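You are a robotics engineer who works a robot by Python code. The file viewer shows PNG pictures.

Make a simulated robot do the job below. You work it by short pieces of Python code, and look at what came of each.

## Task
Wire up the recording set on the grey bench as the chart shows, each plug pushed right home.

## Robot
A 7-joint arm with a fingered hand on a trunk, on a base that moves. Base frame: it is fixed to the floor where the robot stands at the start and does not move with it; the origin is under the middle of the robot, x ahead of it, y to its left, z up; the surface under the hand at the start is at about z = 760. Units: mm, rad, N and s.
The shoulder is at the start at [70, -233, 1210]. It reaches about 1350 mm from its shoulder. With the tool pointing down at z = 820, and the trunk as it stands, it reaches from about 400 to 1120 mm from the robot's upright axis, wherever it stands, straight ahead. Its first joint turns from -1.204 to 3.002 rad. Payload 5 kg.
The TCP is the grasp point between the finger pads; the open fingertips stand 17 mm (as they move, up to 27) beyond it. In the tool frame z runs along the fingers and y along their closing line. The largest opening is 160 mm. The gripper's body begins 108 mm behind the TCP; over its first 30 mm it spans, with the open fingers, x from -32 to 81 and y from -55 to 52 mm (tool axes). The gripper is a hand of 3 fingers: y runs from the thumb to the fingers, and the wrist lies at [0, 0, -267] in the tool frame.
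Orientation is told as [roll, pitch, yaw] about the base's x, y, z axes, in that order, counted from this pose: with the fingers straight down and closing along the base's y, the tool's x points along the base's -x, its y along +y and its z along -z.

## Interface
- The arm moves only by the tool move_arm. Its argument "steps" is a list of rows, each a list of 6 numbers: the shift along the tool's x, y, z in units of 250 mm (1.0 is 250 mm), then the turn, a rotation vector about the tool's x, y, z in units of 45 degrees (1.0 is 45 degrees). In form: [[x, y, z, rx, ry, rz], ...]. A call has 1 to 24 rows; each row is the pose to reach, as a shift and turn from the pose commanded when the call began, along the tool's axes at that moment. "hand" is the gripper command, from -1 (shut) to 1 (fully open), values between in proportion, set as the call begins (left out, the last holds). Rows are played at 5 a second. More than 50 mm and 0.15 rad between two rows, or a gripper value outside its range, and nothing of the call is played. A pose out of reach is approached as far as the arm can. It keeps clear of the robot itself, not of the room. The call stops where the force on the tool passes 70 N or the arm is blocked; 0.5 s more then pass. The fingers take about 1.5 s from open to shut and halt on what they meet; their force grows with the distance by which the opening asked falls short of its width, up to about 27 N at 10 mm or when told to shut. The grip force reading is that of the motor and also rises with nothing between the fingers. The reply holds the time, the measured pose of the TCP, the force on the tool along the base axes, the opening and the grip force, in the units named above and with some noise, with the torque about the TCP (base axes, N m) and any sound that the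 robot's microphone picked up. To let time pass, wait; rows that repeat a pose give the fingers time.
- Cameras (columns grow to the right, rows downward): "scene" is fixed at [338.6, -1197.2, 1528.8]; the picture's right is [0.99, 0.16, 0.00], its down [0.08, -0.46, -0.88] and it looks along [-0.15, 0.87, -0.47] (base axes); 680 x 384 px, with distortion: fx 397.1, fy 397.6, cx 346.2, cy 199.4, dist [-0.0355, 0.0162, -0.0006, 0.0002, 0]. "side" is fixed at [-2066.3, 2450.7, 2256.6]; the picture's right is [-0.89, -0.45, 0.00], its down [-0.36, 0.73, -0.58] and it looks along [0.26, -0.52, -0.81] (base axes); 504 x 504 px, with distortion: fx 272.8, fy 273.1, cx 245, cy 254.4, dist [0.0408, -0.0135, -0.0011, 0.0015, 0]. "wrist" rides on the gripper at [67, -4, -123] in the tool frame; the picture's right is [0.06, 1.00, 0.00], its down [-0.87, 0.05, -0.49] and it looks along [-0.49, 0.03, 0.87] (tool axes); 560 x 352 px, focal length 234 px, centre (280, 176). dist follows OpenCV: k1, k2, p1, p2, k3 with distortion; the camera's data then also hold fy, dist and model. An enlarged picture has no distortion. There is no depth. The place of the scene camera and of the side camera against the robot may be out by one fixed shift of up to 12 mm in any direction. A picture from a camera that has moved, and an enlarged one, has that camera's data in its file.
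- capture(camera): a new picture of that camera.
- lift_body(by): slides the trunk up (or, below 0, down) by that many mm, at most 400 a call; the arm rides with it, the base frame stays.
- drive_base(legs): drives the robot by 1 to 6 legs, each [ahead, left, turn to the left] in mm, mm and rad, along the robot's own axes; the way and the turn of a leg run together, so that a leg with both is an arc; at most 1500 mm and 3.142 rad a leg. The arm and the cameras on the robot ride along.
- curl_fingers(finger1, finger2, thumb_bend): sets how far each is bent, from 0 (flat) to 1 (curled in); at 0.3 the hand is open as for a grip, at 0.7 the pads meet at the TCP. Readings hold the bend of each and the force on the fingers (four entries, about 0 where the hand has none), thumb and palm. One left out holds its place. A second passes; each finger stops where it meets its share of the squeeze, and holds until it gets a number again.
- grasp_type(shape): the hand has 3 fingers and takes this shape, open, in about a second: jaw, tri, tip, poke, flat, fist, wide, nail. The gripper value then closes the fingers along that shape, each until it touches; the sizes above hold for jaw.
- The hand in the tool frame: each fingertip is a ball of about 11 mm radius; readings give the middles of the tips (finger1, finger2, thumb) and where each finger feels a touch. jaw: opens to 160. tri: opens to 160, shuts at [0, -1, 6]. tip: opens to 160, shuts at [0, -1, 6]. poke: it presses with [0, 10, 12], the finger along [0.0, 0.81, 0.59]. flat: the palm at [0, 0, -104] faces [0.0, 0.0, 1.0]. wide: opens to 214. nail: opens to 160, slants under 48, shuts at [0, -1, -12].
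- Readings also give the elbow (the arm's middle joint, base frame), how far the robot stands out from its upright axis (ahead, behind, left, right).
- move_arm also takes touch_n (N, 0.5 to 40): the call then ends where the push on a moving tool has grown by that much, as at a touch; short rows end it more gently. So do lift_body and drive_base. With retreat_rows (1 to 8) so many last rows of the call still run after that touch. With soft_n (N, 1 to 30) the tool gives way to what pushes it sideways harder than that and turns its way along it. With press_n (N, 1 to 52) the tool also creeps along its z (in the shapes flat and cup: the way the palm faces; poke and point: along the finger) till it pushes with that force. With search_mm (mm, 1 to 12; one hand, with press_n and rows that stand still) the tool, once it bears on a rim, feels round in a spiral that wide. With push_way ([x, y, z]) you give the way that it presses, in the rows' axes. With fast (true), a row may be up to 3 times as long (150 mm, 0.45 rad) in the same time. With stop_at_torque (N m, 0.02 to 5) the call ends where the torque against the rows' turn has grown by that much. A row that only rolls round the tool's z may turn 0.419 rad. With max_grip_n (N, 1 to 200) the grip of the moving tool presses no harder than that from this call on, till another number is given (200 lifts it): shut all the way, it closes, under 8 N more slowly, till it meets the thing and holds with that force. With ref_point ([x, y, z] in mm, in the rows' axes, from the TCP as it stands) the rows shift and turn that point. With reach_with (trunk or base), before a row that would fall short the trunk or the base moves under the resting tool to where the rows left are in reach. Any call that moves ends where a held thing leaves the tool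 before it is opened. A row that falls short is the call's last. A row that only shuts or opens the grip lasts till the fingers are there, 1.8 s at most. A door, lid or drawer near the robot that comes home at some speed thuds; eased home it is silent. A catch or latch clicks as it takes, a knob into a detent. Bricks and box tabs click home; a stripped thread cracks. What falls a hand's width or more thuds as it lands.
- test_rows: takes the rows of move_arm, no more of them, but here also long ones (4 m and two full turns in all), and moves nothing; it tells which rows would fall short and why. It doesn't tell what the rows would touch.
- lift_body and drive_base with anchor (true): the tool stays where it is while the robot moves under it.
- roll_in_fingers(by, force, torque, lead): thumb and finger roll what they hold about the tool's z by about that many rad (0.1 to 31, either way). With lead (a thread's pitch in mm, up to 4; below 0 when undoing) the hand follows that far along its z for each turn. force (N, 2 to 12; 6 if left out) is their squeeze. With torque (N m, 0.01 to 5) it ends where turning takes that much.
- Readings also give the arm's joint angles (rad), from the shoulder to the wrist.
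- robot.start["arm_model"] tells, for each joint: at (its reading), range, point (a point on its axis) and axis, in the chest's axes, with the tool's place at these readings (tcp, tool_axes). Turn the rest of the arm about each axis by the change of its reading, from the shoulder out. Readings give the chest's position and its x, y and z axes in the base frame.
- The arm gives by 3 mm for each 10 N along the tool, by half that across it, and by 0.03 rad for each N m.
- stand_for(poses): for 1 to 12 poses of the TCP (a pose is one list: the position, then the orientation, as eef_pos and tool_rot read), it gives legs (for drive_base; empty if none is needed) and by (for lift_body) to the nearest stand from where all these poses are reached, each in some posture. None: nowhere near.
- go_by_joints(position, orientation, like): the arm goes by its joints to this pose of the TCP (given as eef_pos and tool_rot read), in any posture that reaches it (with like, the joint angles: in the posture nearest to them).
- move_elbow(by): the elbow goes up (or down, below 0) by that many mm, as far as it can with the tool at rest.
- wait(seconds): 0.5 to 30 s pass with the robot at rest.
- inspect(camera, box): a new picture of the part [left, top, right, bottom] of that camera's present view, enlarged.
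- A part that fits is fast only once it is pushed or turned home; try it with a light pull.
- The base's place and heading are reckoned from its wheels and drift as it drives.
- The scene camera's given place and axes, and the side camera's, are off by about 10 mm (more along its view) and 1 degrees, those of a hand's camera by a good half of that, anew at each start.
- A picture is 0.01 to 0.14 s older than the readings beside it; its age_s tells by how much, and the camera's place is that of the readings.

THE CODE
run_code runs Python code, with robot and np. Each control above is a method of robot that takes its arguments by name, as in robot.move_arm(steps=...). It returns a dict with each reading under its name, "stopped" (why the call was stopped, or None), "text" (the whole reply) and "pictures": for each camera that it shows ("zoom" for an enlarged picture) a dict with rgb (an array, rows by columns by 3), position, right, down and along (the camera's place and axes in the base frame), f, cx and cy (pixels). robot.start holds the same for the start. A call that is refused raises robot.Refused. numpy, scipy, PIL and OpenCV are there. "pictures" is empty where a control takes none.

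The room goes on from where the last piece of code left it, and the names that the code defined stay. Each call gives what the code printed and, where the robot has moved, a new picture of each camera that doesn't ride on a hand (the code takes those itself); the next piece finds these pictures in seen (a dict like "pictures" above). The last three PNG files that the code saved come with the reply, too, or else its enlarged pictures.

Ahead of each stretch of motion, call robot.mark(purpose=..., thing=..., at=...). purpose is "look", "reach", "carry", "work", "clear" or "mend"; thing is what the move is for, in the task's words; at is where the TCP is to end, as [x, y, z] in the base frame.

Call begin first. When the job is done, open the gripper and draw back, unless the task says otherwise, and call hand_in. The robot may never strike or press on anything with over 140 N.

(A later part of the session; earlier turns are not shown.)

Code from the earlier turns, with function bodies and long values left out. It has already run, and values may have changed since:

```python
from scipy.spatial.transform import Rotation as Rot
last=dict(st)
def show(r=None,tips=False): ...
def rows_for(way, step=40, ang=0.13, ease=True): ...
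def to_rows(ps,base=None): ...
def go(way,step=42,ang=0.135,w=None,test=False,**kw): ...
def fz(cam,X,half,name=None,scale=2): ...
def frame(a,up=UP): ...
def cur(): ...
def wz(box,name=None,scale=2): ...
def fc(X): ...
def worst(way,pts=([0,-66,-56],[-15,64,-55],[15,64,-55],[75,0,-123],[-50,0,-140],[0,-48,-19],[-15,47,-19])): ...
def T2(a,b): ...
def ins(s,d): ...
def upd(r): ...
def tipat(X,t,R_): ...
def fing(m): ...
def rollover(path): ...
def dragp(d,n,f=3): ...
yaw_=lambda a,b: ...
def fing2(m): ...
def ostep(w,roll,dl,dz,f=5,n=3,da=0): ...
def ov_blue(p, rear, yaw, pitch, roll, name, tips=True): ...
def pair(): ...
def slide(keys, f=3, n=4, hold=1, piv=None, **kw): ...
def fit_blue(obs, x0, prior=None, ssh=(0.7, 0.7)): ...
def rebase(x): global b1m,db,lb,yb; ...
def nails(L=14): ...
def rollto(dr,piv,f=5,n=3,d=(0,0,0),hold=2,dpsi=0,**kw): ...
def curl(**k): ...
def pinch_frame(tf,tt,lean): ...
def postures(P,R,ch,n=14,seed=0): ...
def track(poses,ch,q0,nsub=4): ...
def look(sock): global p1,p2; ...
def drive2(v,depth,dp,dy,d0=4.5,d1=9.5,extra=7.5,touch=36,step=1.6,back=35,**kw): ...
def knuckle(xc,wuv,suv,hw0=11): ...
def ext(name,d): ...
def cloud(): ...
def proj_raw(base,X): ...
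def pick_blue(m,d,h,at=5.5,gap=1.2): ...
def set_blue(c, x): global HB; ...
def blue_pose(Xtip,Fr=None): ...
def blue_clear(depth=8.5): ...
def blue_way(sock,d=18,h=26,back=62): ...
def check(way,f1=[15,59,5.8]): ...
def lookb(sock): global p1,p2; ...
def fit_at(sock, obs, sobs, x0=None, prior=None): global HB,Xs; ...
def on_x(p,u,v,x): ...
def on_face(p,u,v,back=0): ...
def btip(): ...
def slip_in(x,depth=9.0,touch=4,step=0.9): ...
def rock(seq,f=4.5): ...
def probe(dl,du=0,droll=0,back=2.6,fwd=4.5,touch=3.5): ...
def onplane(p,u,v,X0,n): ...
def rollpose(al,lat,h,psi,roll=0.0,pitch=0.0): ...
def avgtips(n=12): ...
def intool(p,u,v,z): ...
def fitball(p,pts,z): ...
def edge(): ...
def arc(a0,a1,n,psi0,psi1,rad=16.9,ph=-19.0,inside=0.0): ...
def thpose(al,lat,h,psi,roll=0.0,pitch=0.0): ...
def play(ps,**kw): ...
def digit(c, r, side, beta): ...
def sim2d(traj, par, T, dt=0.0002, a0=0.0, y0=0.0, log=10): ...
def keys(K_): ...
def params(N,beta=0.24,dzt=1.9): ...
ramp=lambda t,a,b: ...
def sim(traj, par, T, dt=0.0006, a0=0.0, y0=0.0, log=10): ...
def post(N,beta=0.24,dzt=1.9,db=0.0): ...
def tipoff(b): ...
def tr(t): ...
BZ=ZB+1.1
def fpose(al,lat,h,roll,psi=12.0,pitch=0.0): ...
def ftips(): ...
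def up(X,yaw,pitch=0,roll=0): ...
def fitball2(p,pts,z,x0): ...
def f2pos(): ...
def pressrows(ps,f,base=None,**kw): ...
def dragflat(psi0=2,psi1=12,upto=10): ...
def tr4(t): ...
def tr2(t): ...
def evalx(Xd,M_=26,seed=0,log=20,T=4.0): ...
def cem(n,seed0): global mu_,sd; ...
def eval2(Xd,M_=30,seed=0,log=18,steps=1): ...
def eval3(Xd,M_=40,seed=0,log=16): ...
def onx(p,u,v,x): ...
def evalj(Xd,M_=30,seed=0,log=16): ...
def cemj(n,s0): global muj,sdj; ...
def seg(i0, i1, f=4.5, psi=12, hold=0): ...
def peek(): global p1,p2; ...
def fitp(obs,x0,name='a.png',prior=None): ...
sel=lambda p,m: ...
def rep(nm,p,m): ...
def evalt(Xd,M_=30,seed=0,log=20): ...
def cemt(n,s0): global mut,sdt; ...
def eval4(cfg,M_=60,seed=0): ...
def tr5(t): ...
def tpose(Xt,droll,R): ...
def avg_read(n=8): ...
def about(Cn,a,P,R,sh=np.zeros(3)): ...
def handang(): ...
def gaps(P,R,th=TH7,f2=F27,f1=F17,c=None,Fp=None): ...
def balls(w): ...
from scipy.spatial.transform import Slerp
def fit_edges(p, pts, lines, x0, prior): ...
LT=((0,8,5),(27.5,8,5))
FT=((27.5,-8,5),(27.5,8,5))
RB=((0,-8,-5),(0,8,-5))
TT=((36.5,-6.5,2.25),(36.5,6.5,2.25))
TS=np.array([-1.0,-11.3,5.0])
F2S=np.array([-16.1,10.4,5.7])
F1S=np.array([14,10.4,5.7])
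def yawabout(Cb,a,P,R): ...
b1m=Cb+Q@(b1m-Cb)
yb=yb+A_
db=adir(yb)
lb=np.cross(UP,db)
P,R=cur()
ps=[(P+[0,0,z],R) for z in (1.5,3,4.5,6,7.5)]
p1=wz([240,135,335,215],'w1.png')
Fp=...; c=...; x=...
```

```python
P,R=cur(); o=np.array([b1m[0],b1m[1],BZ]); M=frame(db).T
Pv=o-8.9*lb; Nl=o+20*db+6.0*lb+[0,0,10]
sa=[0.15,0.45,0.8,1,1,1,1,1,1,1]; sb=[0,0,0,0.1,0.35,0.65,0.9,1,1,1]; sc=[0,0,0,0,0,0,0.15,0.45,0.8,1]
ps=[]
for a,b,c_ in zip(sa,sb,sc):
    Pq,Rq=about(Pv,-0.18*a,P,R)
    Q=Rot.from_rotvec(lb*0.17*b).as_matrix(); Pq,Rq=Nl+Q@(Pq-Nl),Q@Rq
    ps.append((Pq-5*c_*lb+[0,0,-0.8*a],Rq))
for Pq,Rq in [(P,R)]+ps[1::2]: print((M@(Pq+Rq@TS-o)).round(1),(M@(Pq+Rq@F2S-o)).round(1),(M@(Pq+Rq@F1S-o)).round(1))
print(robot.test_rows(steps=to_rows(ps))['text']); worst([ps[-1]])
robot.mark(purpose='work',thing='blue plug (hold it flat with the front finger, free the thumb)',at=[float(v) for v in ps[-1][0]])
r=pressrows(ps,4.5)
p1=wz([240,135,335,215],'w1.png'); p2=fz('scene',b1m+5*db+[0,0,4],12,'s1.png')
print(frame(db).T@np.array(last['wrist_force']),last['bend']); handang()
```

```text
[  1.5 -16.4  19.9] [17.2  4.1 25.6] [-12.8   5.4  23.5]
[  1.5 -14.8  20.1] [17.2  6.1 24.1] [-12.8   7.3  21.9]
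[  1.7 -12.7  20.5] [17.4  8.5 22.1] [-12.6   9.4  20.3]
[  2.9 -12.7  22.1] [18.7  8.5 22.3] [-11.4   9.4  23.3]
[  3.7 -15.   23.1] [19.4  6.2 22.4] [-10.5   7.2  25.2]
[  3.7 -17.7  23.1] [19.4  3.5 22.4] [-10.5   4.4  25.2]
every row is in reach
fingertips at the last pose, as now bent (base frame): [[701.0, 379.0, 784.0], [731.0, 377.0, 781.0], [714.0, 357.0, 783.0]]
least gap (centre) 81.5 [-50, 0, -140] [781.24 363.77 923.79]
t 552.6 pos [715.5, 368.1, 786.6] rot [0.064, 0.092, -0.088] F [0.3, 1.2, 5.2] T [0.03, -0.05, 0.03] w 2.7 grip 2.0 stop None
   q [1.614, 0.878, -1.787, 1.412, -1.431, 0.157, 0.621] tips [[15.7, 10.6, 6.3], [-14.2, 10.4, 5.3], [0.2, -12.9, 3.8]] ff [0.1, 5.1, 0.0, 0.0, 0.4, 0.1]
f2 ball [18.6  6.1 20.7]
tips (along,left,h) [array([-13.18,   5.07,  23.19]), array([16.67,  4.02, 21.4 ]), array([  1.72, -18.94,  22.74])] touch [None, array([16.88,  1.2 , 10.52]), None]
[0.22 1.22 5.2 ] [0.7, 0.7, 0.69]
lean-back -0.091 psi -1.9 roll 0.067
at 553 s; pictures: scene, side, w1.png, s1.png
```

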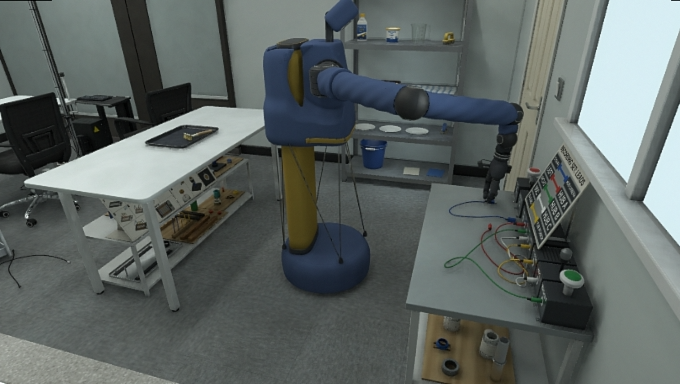

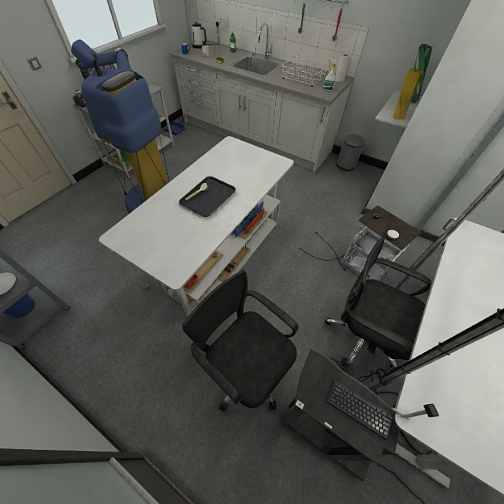

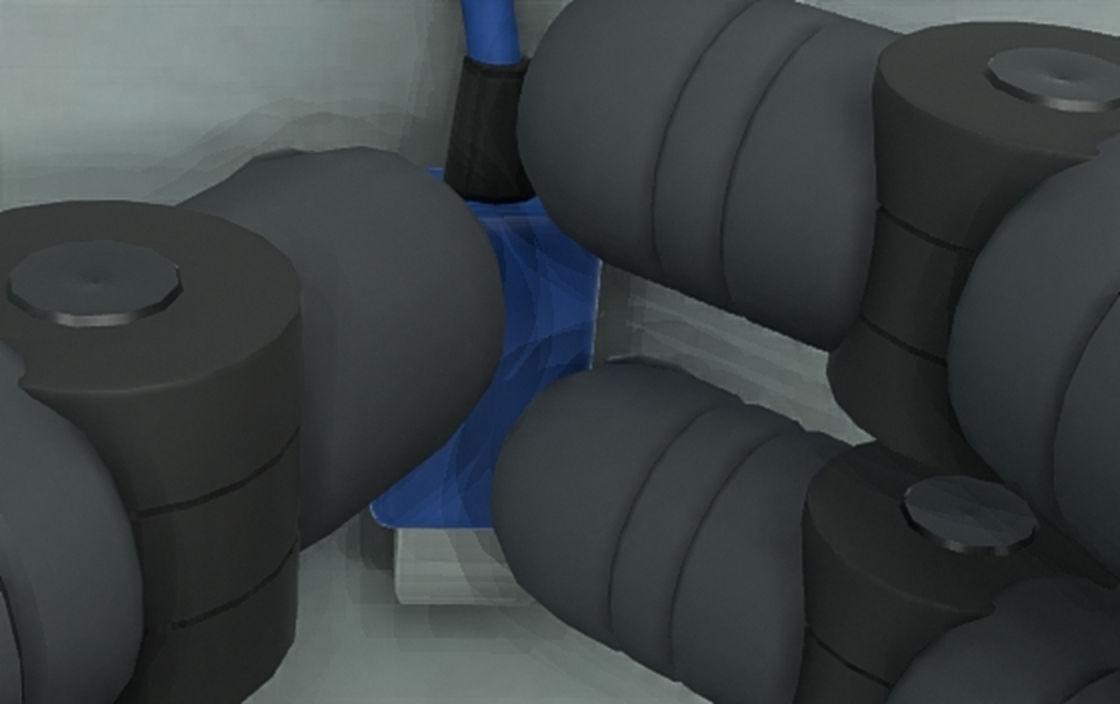

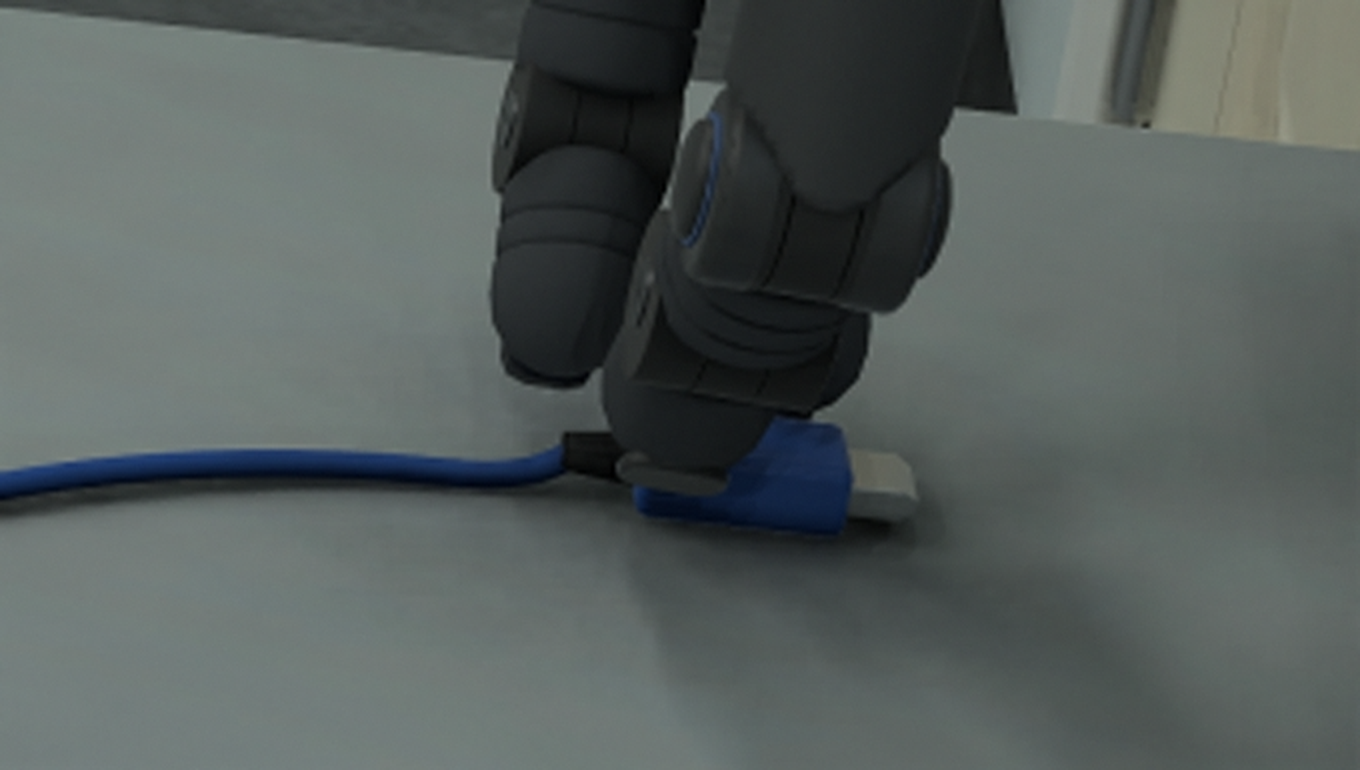

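```python
c,x,Fp=fit_edges(p1,[(397,604,(36.5,-6.5,2.25)),(378,528,(27.5,-8,5))],[(601,262,*LT),(592,368,*LT),(492,528,*FT),(525,605,*TT),(435,169,*RB)],[0,-6,-3,yb,0,0.0],{2:(-3,0.5),4:(0,0.03)})
rebase(x); cpl,Fpl=c.copy(),Fp.copy(); print(b1m,np.degrees(yb)); handang(); ftips()
thp=[(504,315),(498,262),(478,218),(445,180),(500,362),(482,405),(450,443)]
f2p=[(492,500),(497,455),(515,418),(545,388),(497,545),(512,580),(585,372)]
f1p=[(517,125),(522,85),(540,42),(565,10),(521,168),(537,205),(565,236)]
fitball2(p1,thp,4.2,[0,-12,11]); fitball2(p1,f2p,5.0,[-15,10,10]); fitball2(p1,f1p,5.5,[15,10,10])
gaps(*cur(),np.array([-0.9,-12.7,4.2]),np.array([-15.6,9.7,5.0]),np.array([14.3,9.6,5.5]))
```

```text
rear [-0.5 -6.3 -3.1] yaw,pitch,roll [-4.8  1.   0.4] res [-0.3  0.2  0.6 -0.  -0.2 -0.1 -0.3 -0.3  0.7 -0.2  0.6]
[715.62 379.06 768.3 ] -4.785476963814737
lean-back -0.092 psi -0.6 roll 0.065
tips (along,left,h) [array([-12.94,  11.08,  23.19]), array([16.92, 10.66, 21.4 ]), array([  2.46, -12.61,  22.74])] touch [None, array([17.19,  7.85, 10.52]), None]
[ -0.9 -13.2  12.5] [-0.11  0.01  0.03 -0.01  0.06  0.07 -0.05]
[-15.6   9.4  10.2] [-0.2   0.01  0.12  0.14 -0.04  0.12 -0.15]
[14.4  9.5 10.4] [-0.06 -0.05 -0.02  0.04  0.08  0.09 -0.08]
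th [  3.2 -12.3  17.6] h 22.2 gap 1.8 | f2 [18.  10.1 16.9] h 21.5 gap 1.8 | f1 [-11.8  10.2  18.7] h 23.8 gap 8.1
at 553 s; pictures: a.png
```

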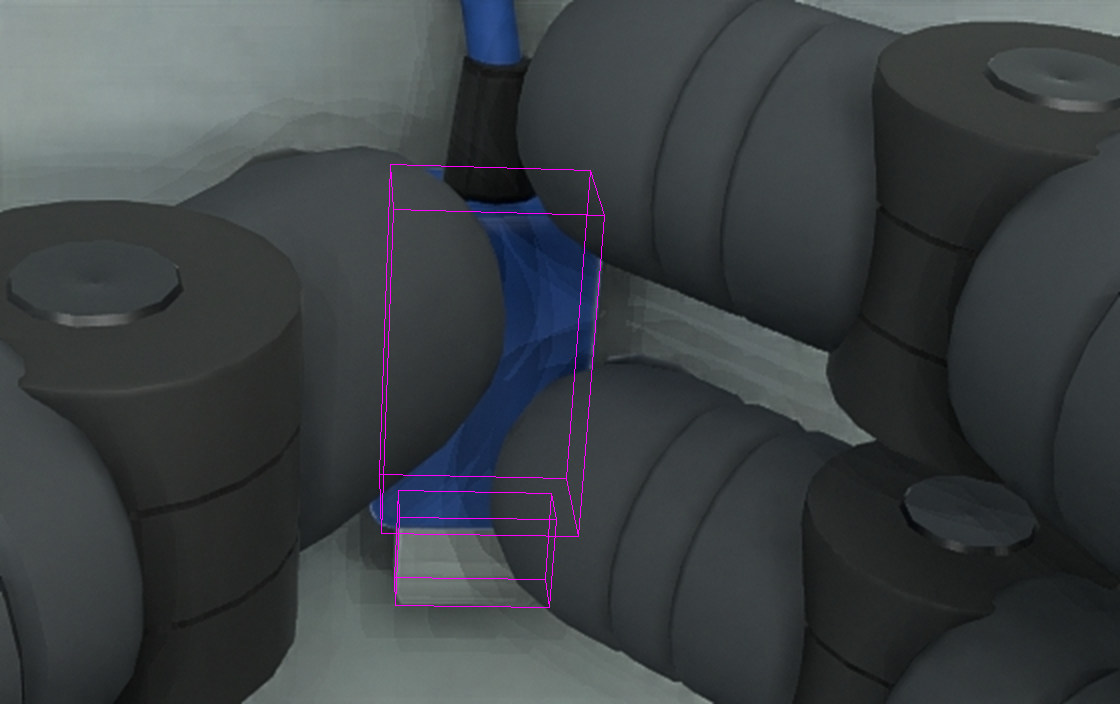

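```python
P,R=cur()
zz=[1.2,2.2,2.5,2.7,2.9,3.0]; yy=[0,0.3,1.8,3.8,5.6,6.5]
ps=[(P+[0,0,z]-y*lb,R) for z,y in zip(zz,yy)]
robot.mark(purpose='work',thing='blue plug (ease off; see whether it stays flat)',at=[float(v) for v in ps[-1][0]])
r=upd(robot.move_arm(steps=to_rows(ps),max_grip_n=1)); show(); ftips(); print('moved',frame(db).T@(cur()[0]-P))
p1=wz([240,135,335,215],'w1.png'); p2=fz('scene',b1m+5*db+[0,0,4],12,'s1.png')
```

```text
t 554.2 pos [716.7, 359.4, 788.9] rot [0.061, 0.097, -0.09] F [0.2, -0.8, 0.2] T [0.01, -0.01, -0.01] w 3.2 grip 0.4 stop None
   q [1.738, 0.859, -2.005, 1.429, -1.318, 0.251, 0.653] tips [[15.7, 10.6, 6.3], [-15.1, 8.6, 6.2], [-0.3, -14.5, 3.7]] ff [0.0, 0.1, 0.1, 0.0, 0.2, 0.0]
tips (along,left,h) [array([-12.66,   2.79,  24.53]), array([17.98,  0.58, 21.56]), array([  3.2 , -22.53,  24.08])] touch []
moved [ 0.29 -8.3   1.34]
at 554 s; pictures: scene, side, w1.png, s1.png
```

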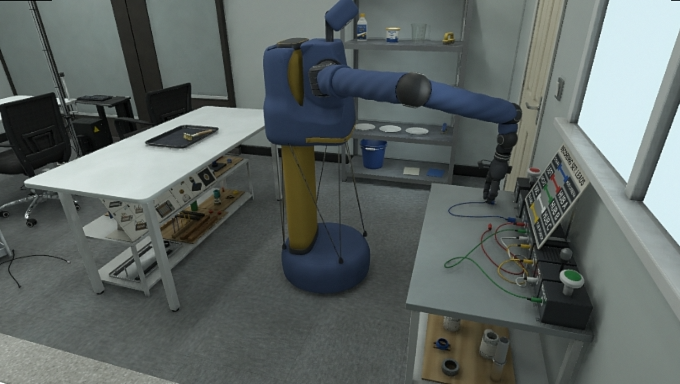

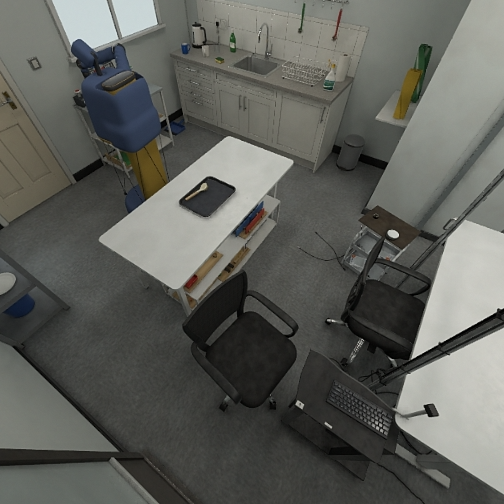

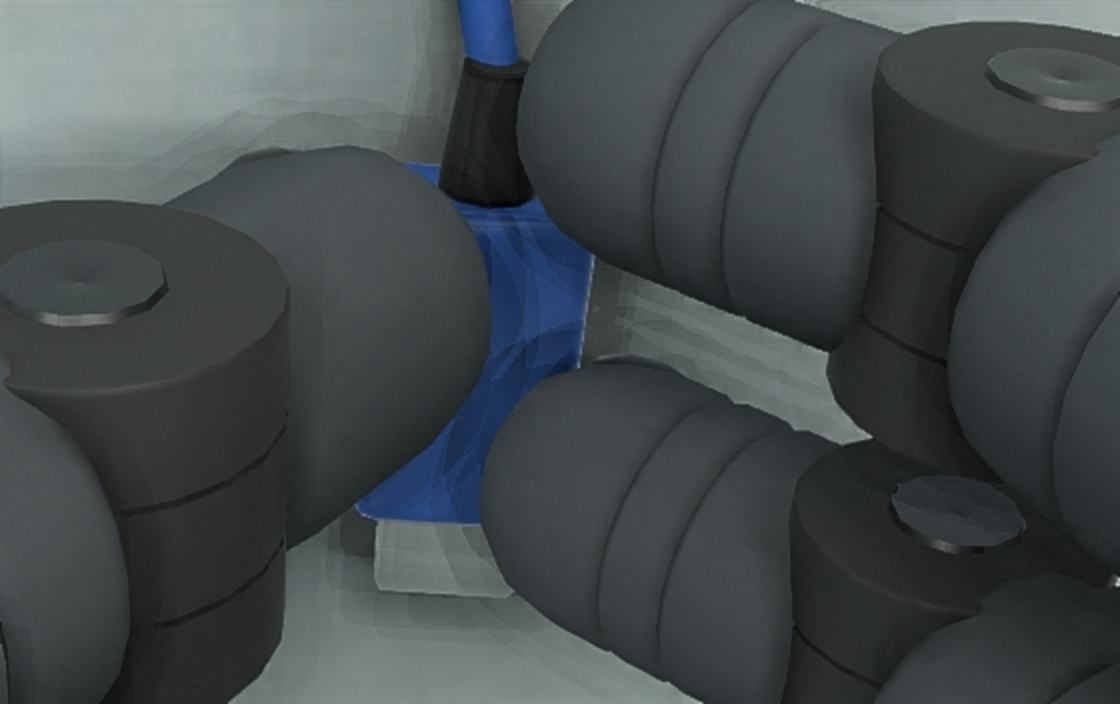

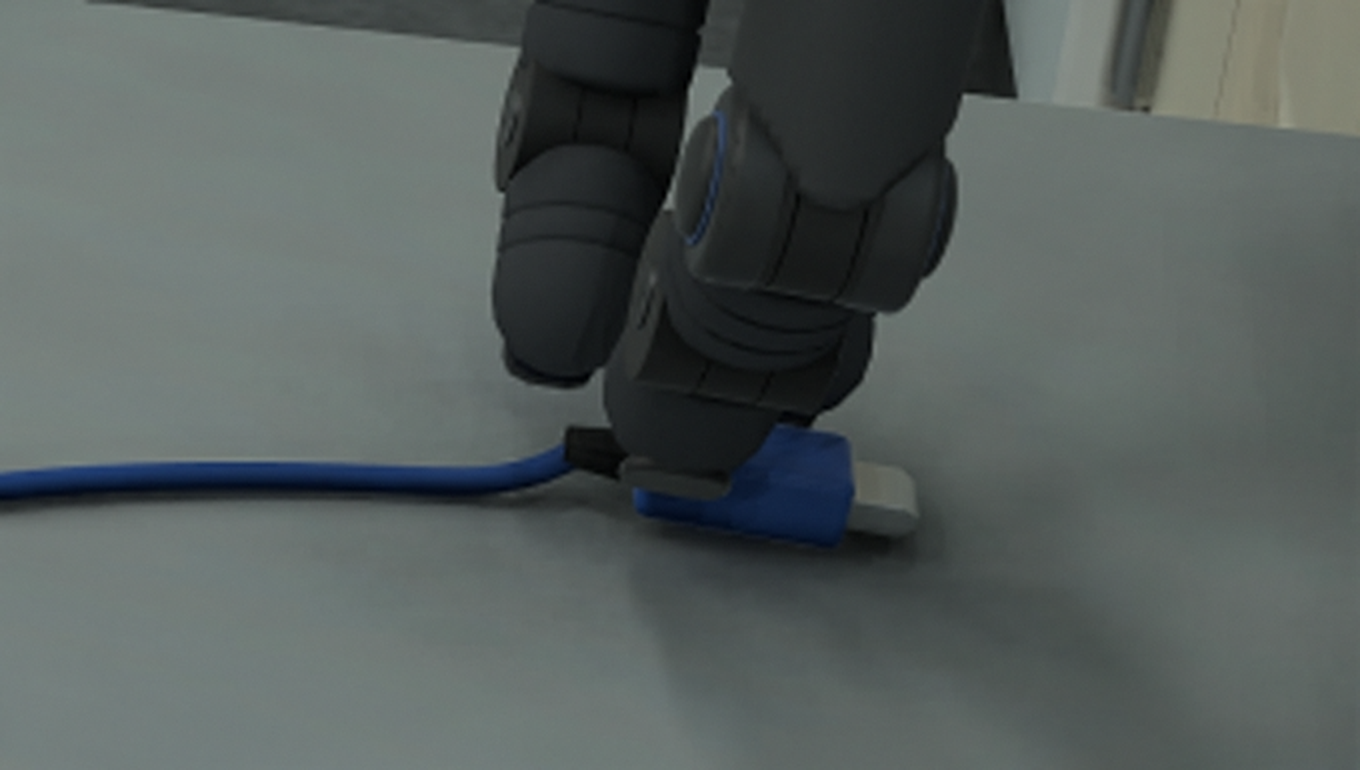

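```python
print(last['bend'])
robot.mark(purpose='work',thing='blue plug (take the thumb off; see whether it stays flat)',at=[float(v) for v in cur()[0]])
r=upd(robot.curl_fingers(thumb_bend=0.65)); show(); ftips(); print(last['bend'])
p1=wz([240,135,335,215],'w1.png'); p2=fz('scene',b1m+5*db+[0,0,4],12,'s1.png')
```

```text
[0.7, 0.71, 0.68]
t 555.4 pos [716.8, 359.6, 789.0] rot [0.061, 0.095, -0.09] F [0.1, -0.1, 0.4] T [0.0, -0.01, 0.03] w 15.0 grip 0.1 stop None
   q [1.738, 0.859, -2.005, 1.431, -1.318, 0.251, 0.654] tips [[15.7, 10.6, 6.3], [-15.1, 8.6, 6.2], [-0.2, -16.1, 4.2]] ff [0.1, 0.1, 0.0, 0.0, 0.1, 0.1]
tips (along,left,h) [array([-12.53,   3.02,  24.58]), array([18.12,  0.81, 21.65]), array([  3.17, -23.86,  23.56])] touch []
[0.7, 0.71, 0.67]
at 555 s; pictures: scene, side, w1.png, s1.png
```

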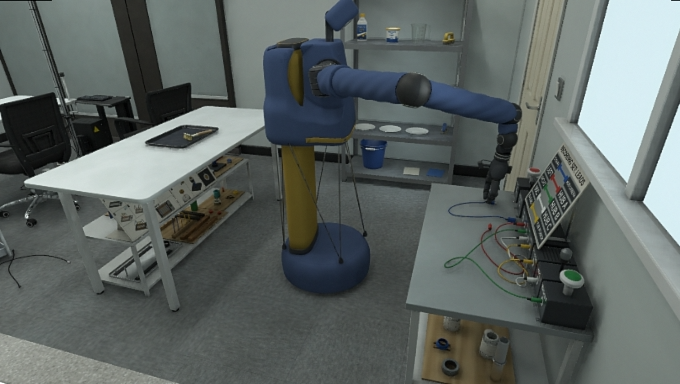

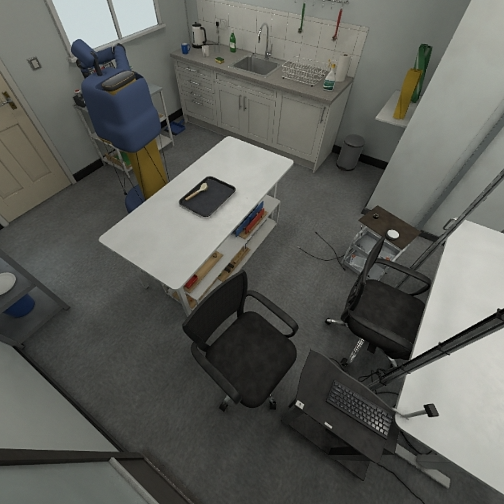

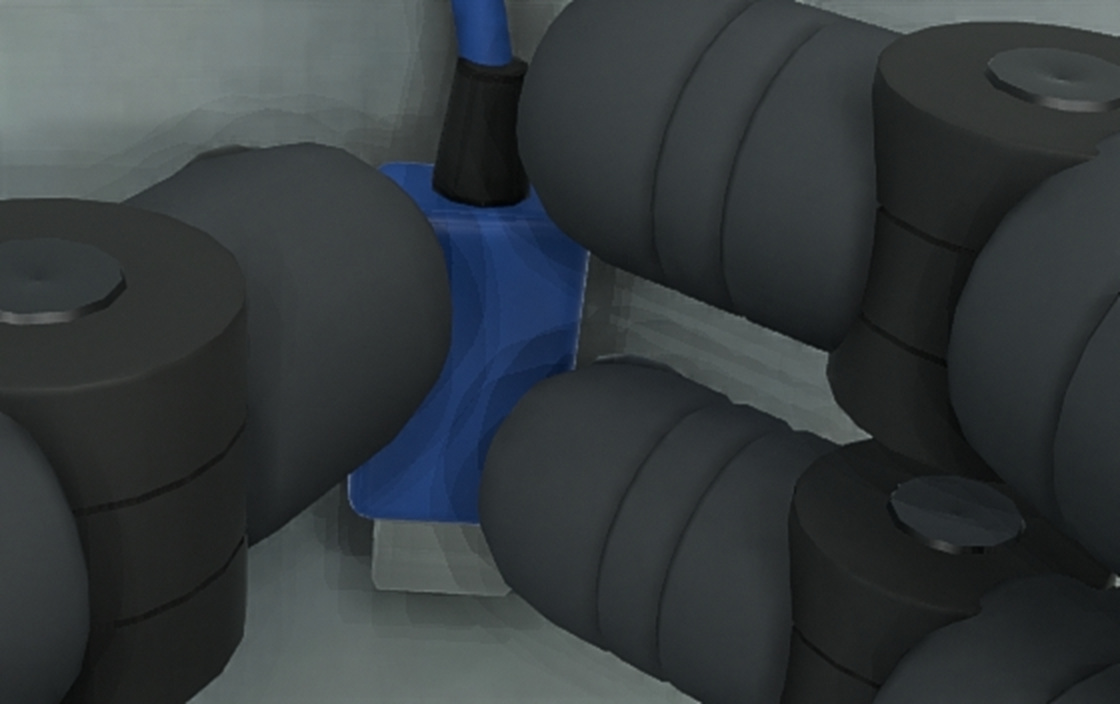

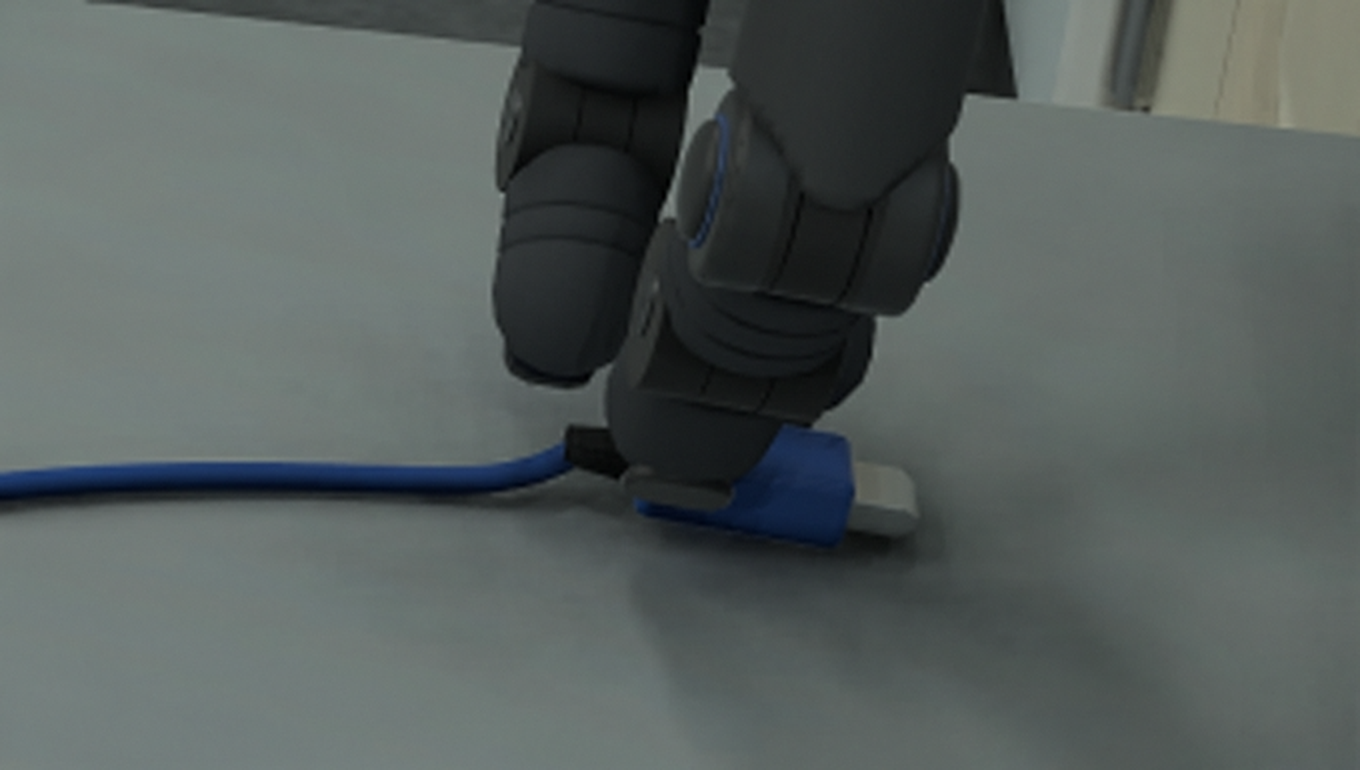

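```python
c,x,Fp=fit_edges(p1,[(376,591,(36.5,-6.5,2.25)),(353,519,(27.5,-8,5)),(381,159,(0,-8,-5))],[(588,255,*LT),(575,368,*LT),(480,524,*FT),(505,597,*TT),(432,163,*RB),(450,217,(0,-8,5),(0,8,5)),(540,222,(0,-8,5),(0,8,5))],[0,-9,-1,yb,0.08,0.0],{2:(-0.7,0.6)})
for q in [(0,8,5),(0,-8,5),(0,-8,-5),(27.5,-8,-5),(27.5,8,-5),(27.5,8,5)]: print(q,(frame(db).T@(c+Fp@np.array(q,float)-[b1m[0],b1m[1],BZ])).round(1),end=' ')
cpl,Fpl=c.copy(),Fp.copy()
thp=[(452,310),(446,258),(426,213),(392,175),(448,357),(430,400),(398,438)]
f2p=[(481,500),(486,452),(505,415),(535,386),(486,542),(503,578),(573,370)]
print(); fitball2(p1,thp,4.6,[0,-16,11]); fitball2(p1,f2p,5.0,[-15,9,10])
gaps(*cur(),np.array([-0.9,-17,4.6]),np.array([-15.6,8.5,5.0]),np.array([14.3,9.6,5.5]))
s3=fz('scene',b1m+15*db-9*lb+[0,0,2],6,'s1.png')
```

```text
rear [ 0.3 -9.1 -0.7] yaw,pitch,roll [-6.2  5.2  2.2] res [-0.7 -0.1  1.2 -0.  -0.  -0.1 -0.2 -0.2 -0.3 -0.1  0.2  0.  -0.2  0. ]
(0, 8, 5) [ 0.9 -1.3 12.5] (0, -8, 5) [  0.5 -17.3  11.9] (0, -8, -5) [ -0.4 -16.9   1.9] (27.5, -8, -5) [ 26.9 -17.6  -0.6] (27.5, 8, -5) [27.4 -1.6  0. ] (27.5, 8, 5) [28.3 -2.  10. ] 
[ -0.9 -16.8  12.5] [-0.11  0.    0.05 -0.02  0.05  0.06 -0.04]
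[-15.4   8.4  10.1] [-0.18  0.03  0.1   0.09 -0.01  0.08 -0.11]
th [  2.5 -14.9  16.7] h 23.0 gap 2.1 | f2 [16.7 10.9 16.8] h 22.8 gap 1.8 | f1 [-13.2  11.4  16.4] h 25.2 gap 7.0
at 555 s; pictures: a.png, s1.png
```

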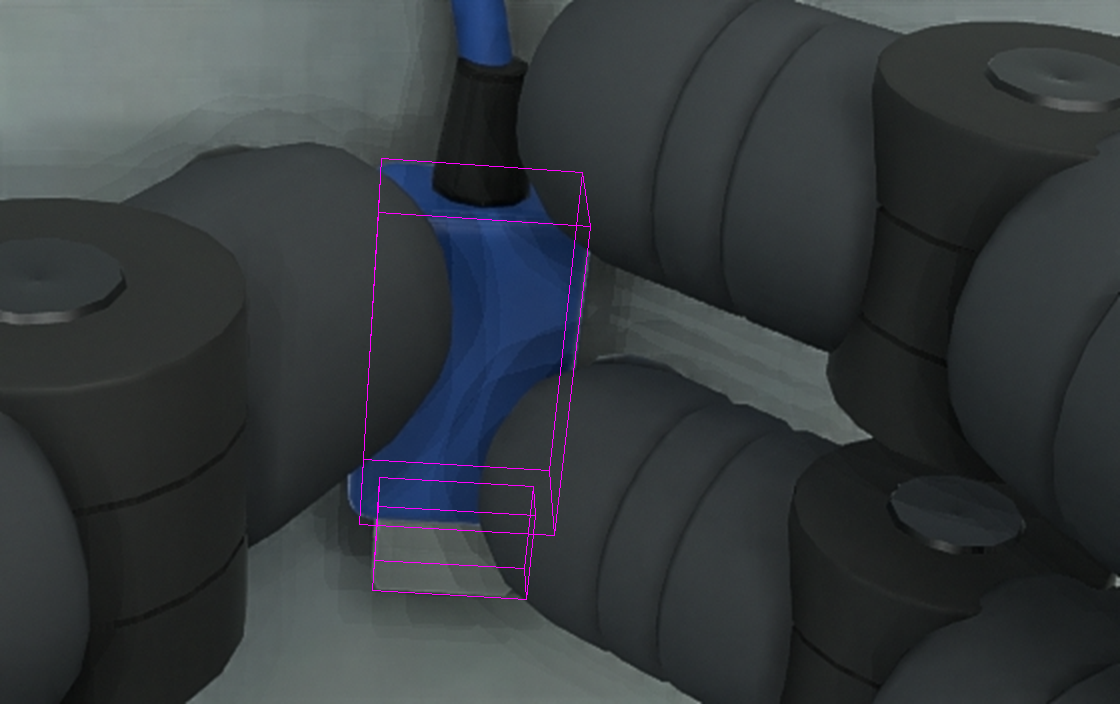

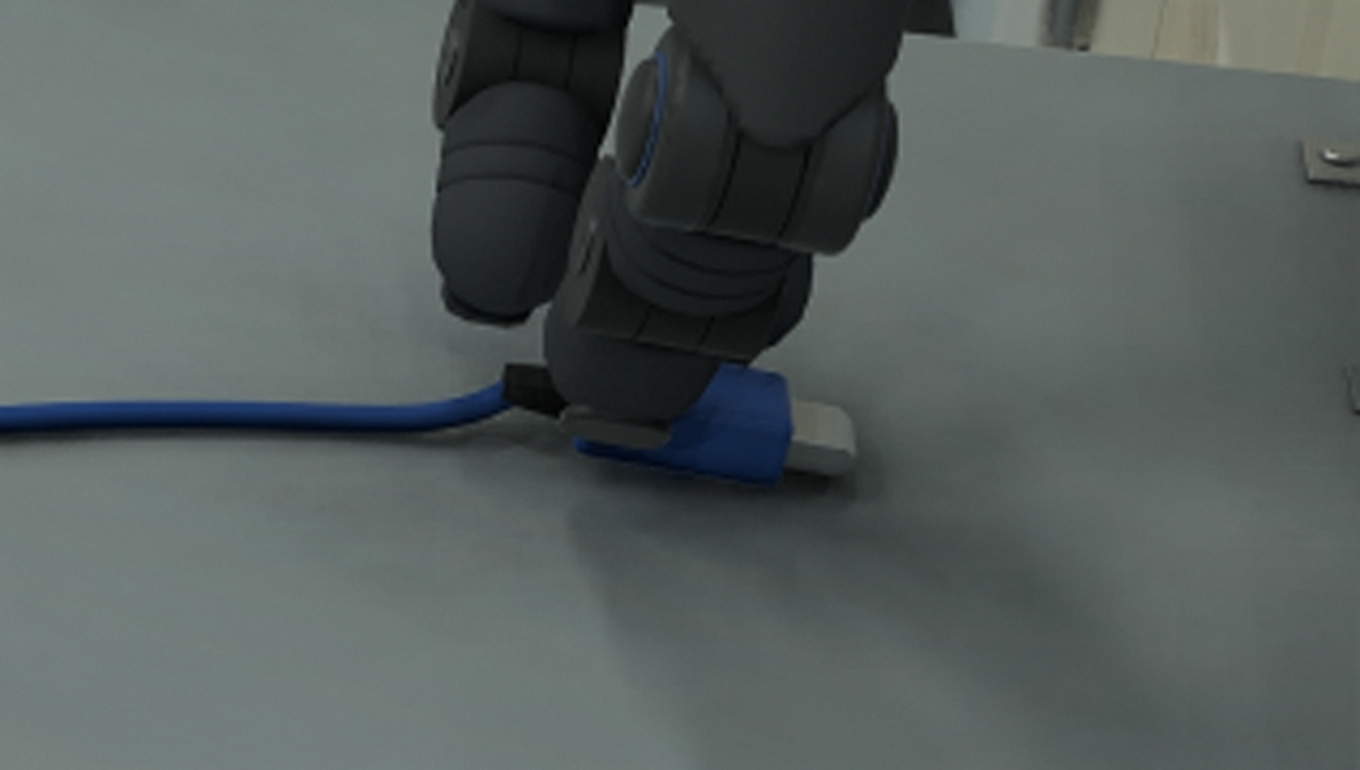

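```python
P,R=cur(); X2=P+R@F2S
Q=Rot.from_rotvec(lb*0.07).as_matrix()
ps=[tipat(X2+[0,0,2.3*a]-0.5*a*lb,F2S,Rot.from_rotvec(lb*0.07*a).as_matrix()@R) for a in (0.33,0.67,1)]
robot.mark(purpose='work',thing='blue plug (ease off; see whether it stays flat)',at=[float(v) for v in ps[-1][0]])
r=upd(robot.move_arm(steps=to_rows(ps),max_grip_n=200)); show(); ftips(); print(last['bend'])
p1=wz([240,135,335,215],'w1.png'); p2=fz('scene',b1m+15*db-9*lb+[0,0,2],6,'s1.png')
```

```text
t 556.3 pos [716.5, 359.2, 791.3] rot [0.063, 0.161, -0.089] F [0.2, -0.1, -0.5] T [0.02, 0.02, 0.0] w 19.6 grip 0.2 stop None
   q [1.772, 0.805, -2.086, 1.368, -1.33, 0.349, 0.63] tips [[15.7, 10.6, 6.3], [-15.1, 8.6, 6.2], [-0.2, -20.7, 4.1]] ff [0.1, 0.0, 0.1, 0.0, 0.2, 0.0]
tips (along,left,h) [array([-12.85,   3.53,  28.55]), array([17.53,  1.32, 23.57]), array([  2.68, -27.95,  26.26])] touch []
[0.7, 0.71, 0.65]
at 556 s; pictures: scene, side, w1.png, s1.png
```

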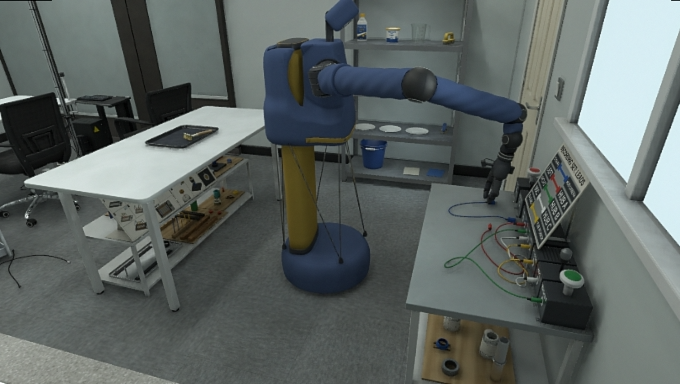

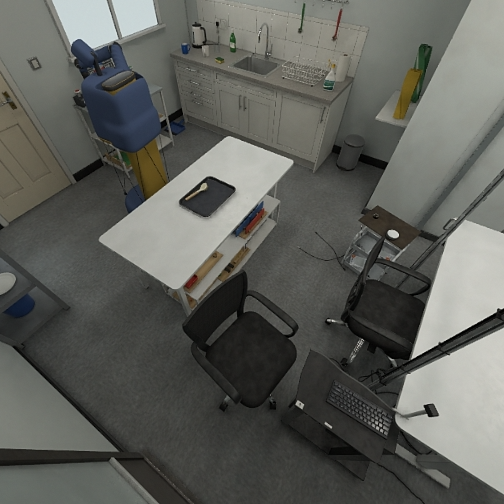

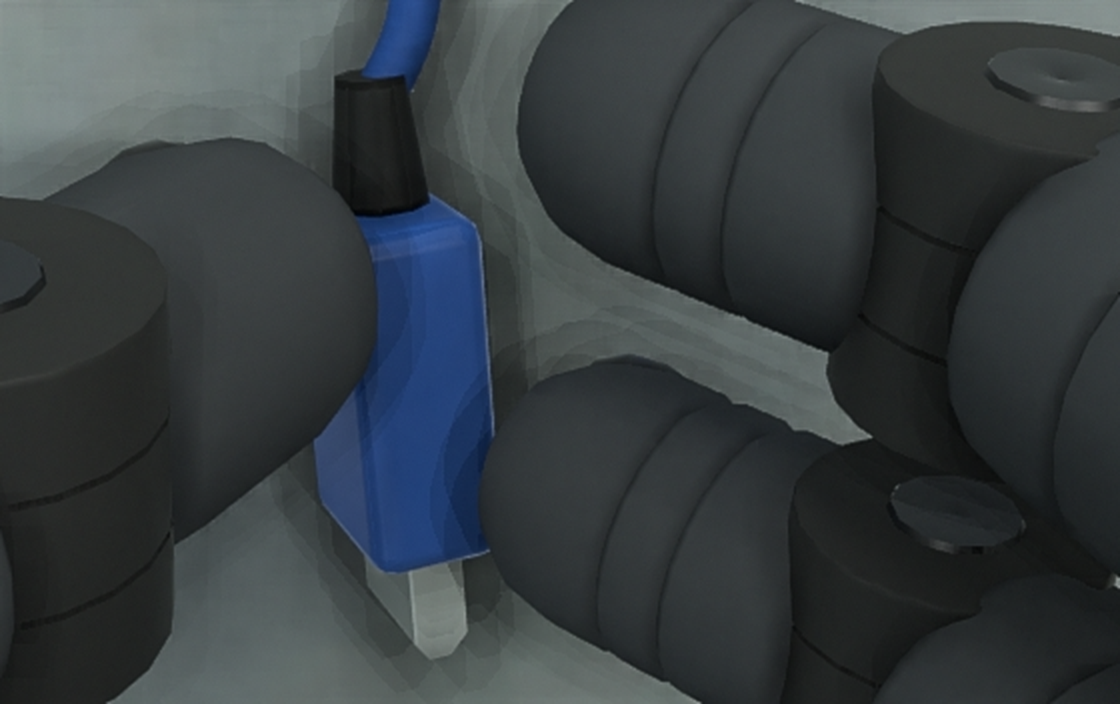

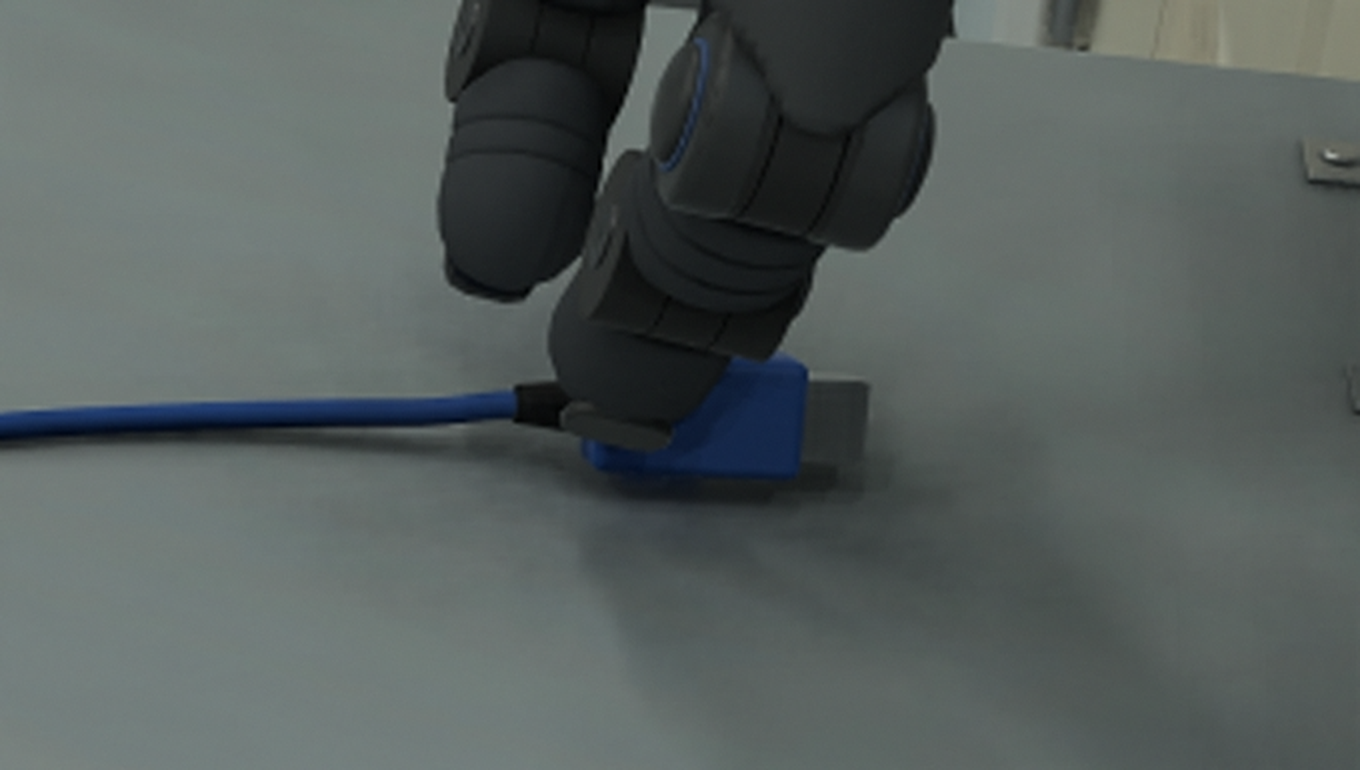

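```python
c,x,Fp=fit_edges(p1,[(483,224,(0,8,-5)),(381,579,(27.5,8,5)),(318,502,(27.5,-8,5)),(417,661,(36.5,6.5,2.25)),(468,648,(36.5,6.5,-2.25))],[(494,430,(0,8,-5),(27.5,8,-5)),(488,552,(27.5,8,5),(27.5,8,-5)),(366,420,(0,8,5),(27.5,8,5)),(378,250,(0,8,5),(0,8,-5)),(315,445,(0,-8,5),(27.5,-8,5))],[0,-15,1,yb,0.0,1.1],{2:(1.1,0.5),4:(0,0.04)})
for q in [(0,8,5),(0,8,-5),(0,-8,5),(0,-8,-5),(27.5,-8,-5),(27.5,8,-5),(27.5,8,5)]: print(q,(frame(db).T@(c+Fp@np.array(q,float)-[b1m[0],b1m[1],BZ])).round(1),end=' ')
cpl,Fpl=c.copy(),Fp.copy()
thp=[(378,305),(372,255),(352,210),(318,172),(374,352),(357,395),(325,432)]
print(); fitball2(p1,thp,4.6,[0,-21,11])
gaps(*cur(),np.array([-0.9,-21.8,4.6]),np.array([-15.6,8.5,5.0]),np.array([14.3,9.6,5.5])); handang()
```

```text
rear [  0.7 -16.2   1.1] yaw,pitch,roll [ 1.1  1.7 71.6] res [-0.4  0.5  0.3  0.1  0.2 -0.3 -0.1  0.2 -0.1  0.1 -0.3 -0.4  0.7  0.9 -0.2 -0.1  0.7]
(0, 8, 5) [  1.2 -18.4  18.1] (0, 8, -5) [ 0.2 -9.  15. ] (0, -8, 5) [  1.3 -23.5   3. ] (0, -8, -5) [  0.2 -14.1  -0.2] (27.5, -8, -5) [ 27.6 -11.3  -1. ] (27.5, 8, -5) [27.5 -6.2 14.2] (27.5, 8, 5) [ 28.6 -15.6  17.3] 
[ -0.9 -21.9  12.4] [-0.11 -0.    0.05 -0.01  0.04  0.1  -0.06]
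th [ 0.7 11.7 17.6] h 25.6 gap 1.6 | f2 [18.7 20.3 -9.6] h 24.7 gap 2.9 | f1 [-10.7  25.  -12.6] h 29.1 gap 14.7
lean-back -0.161 psi -1.0 roll 0.063
at 556 s; pictures: a.png
```

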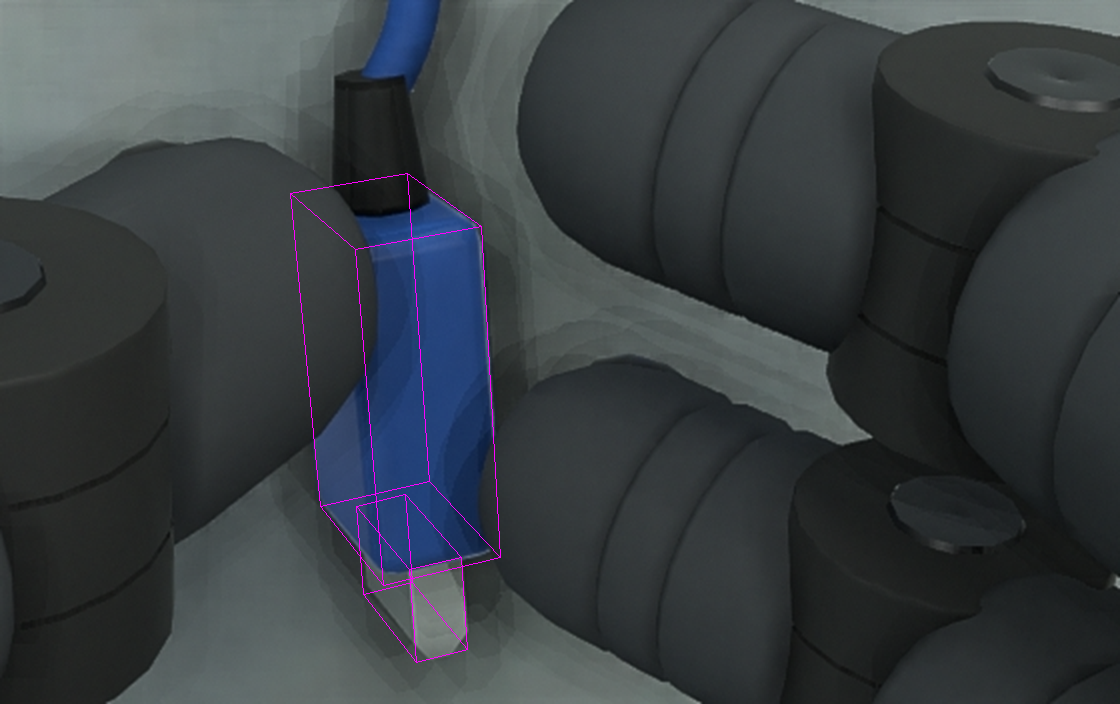

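```python
x_=x.copy(); x_[1]=-19.0; x_[2]=0; x_[3]=np.radians(2); rebase(x_); print(b1m,np.degrees(yb))
F2=np.array([-16.1,12.5,6.0]); TH=np.array([-1.1,-13.0,5.0])
P,R=cur()
Ph,Rh=fpose(9.5,-1.3,34.5,0.21,psi=20)
robot.mark(purpose='mend',thing='blue plug (sprang back on edge; roll it flat again)',at=[float(v) for v in Ph])
sl=Slerp([0,1],Rot.from_matrix([R,Rh]))
way=[(P+[0,0,11]-1.5*lb,sl(0.1).as_matrix()),(Ph+[0,0,3],sl(0.85).as_matrix()),(Ph,Rh)]
o=np.array([b1m[0],b1m[1],BZ]); M=frame(db).T
for Pq,Rq in rows_for(way,8,0.11): print((M@(Pq+Rq@np.array([-0.9,-21.8,4.6])-o)).round(1),(M@(Pq+Rq@np.array([-15.6,8.5,5.0])-o)).round(1))
go(way,step=8,ang=0.11)
ftips()
p1=wz([240,125,335,205],'w1.png'); p2=fz('scene',b1m+10*db+[0,0,8],13,'s1.png')
```

```text
[714.77 360.07 768.3 ] 2.0
[  1.9 -10.7  32.7] [19.7 17.9 32.3]
[  3.2 -13.4  35.8] [19.1 16.3 36.5]
[  3.8 -20.2  35. ] [17.4 10.6 37. ]
[  3.9 -27.1  34.2] [15.5  4.3 37.2]
[  4.  -34.   33.2] [13.5 -1.9 37.3]
[  5.  -38.9  31.7] [11.5 -6.3 37. ]
[  6.9 -38.2  28.1] [10.4 -5.4 34.7]
t 558.4 pos [712.0, 330.3, 797.0] rot [0.203, -0.066, 0.375] F [-0.3, 0.5, 0.3] T [0.02, 0.02, -0.02] w 19.6 grip 0.0 stop None
   q [1.81, 0.956, -2.103, 1.461, -1.154, 0.356, 0.136] tips [[15.7, 10.6, 6.3], [-15.1, 8.6, 6.2], [-0.2, -20.7, 4.1]] ff [0.0, 0.0, 0.1, 0.0, 0.0, 0.0]
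tips (along,left,h) [array([-19.43, -12.77,  32.2 ]), array([10.22, -4.35, 33.95]), array([  6.18, -36.69,  29.14])] touch []
at 558 s; pictures: scene, side, w1.png, s1.png
```

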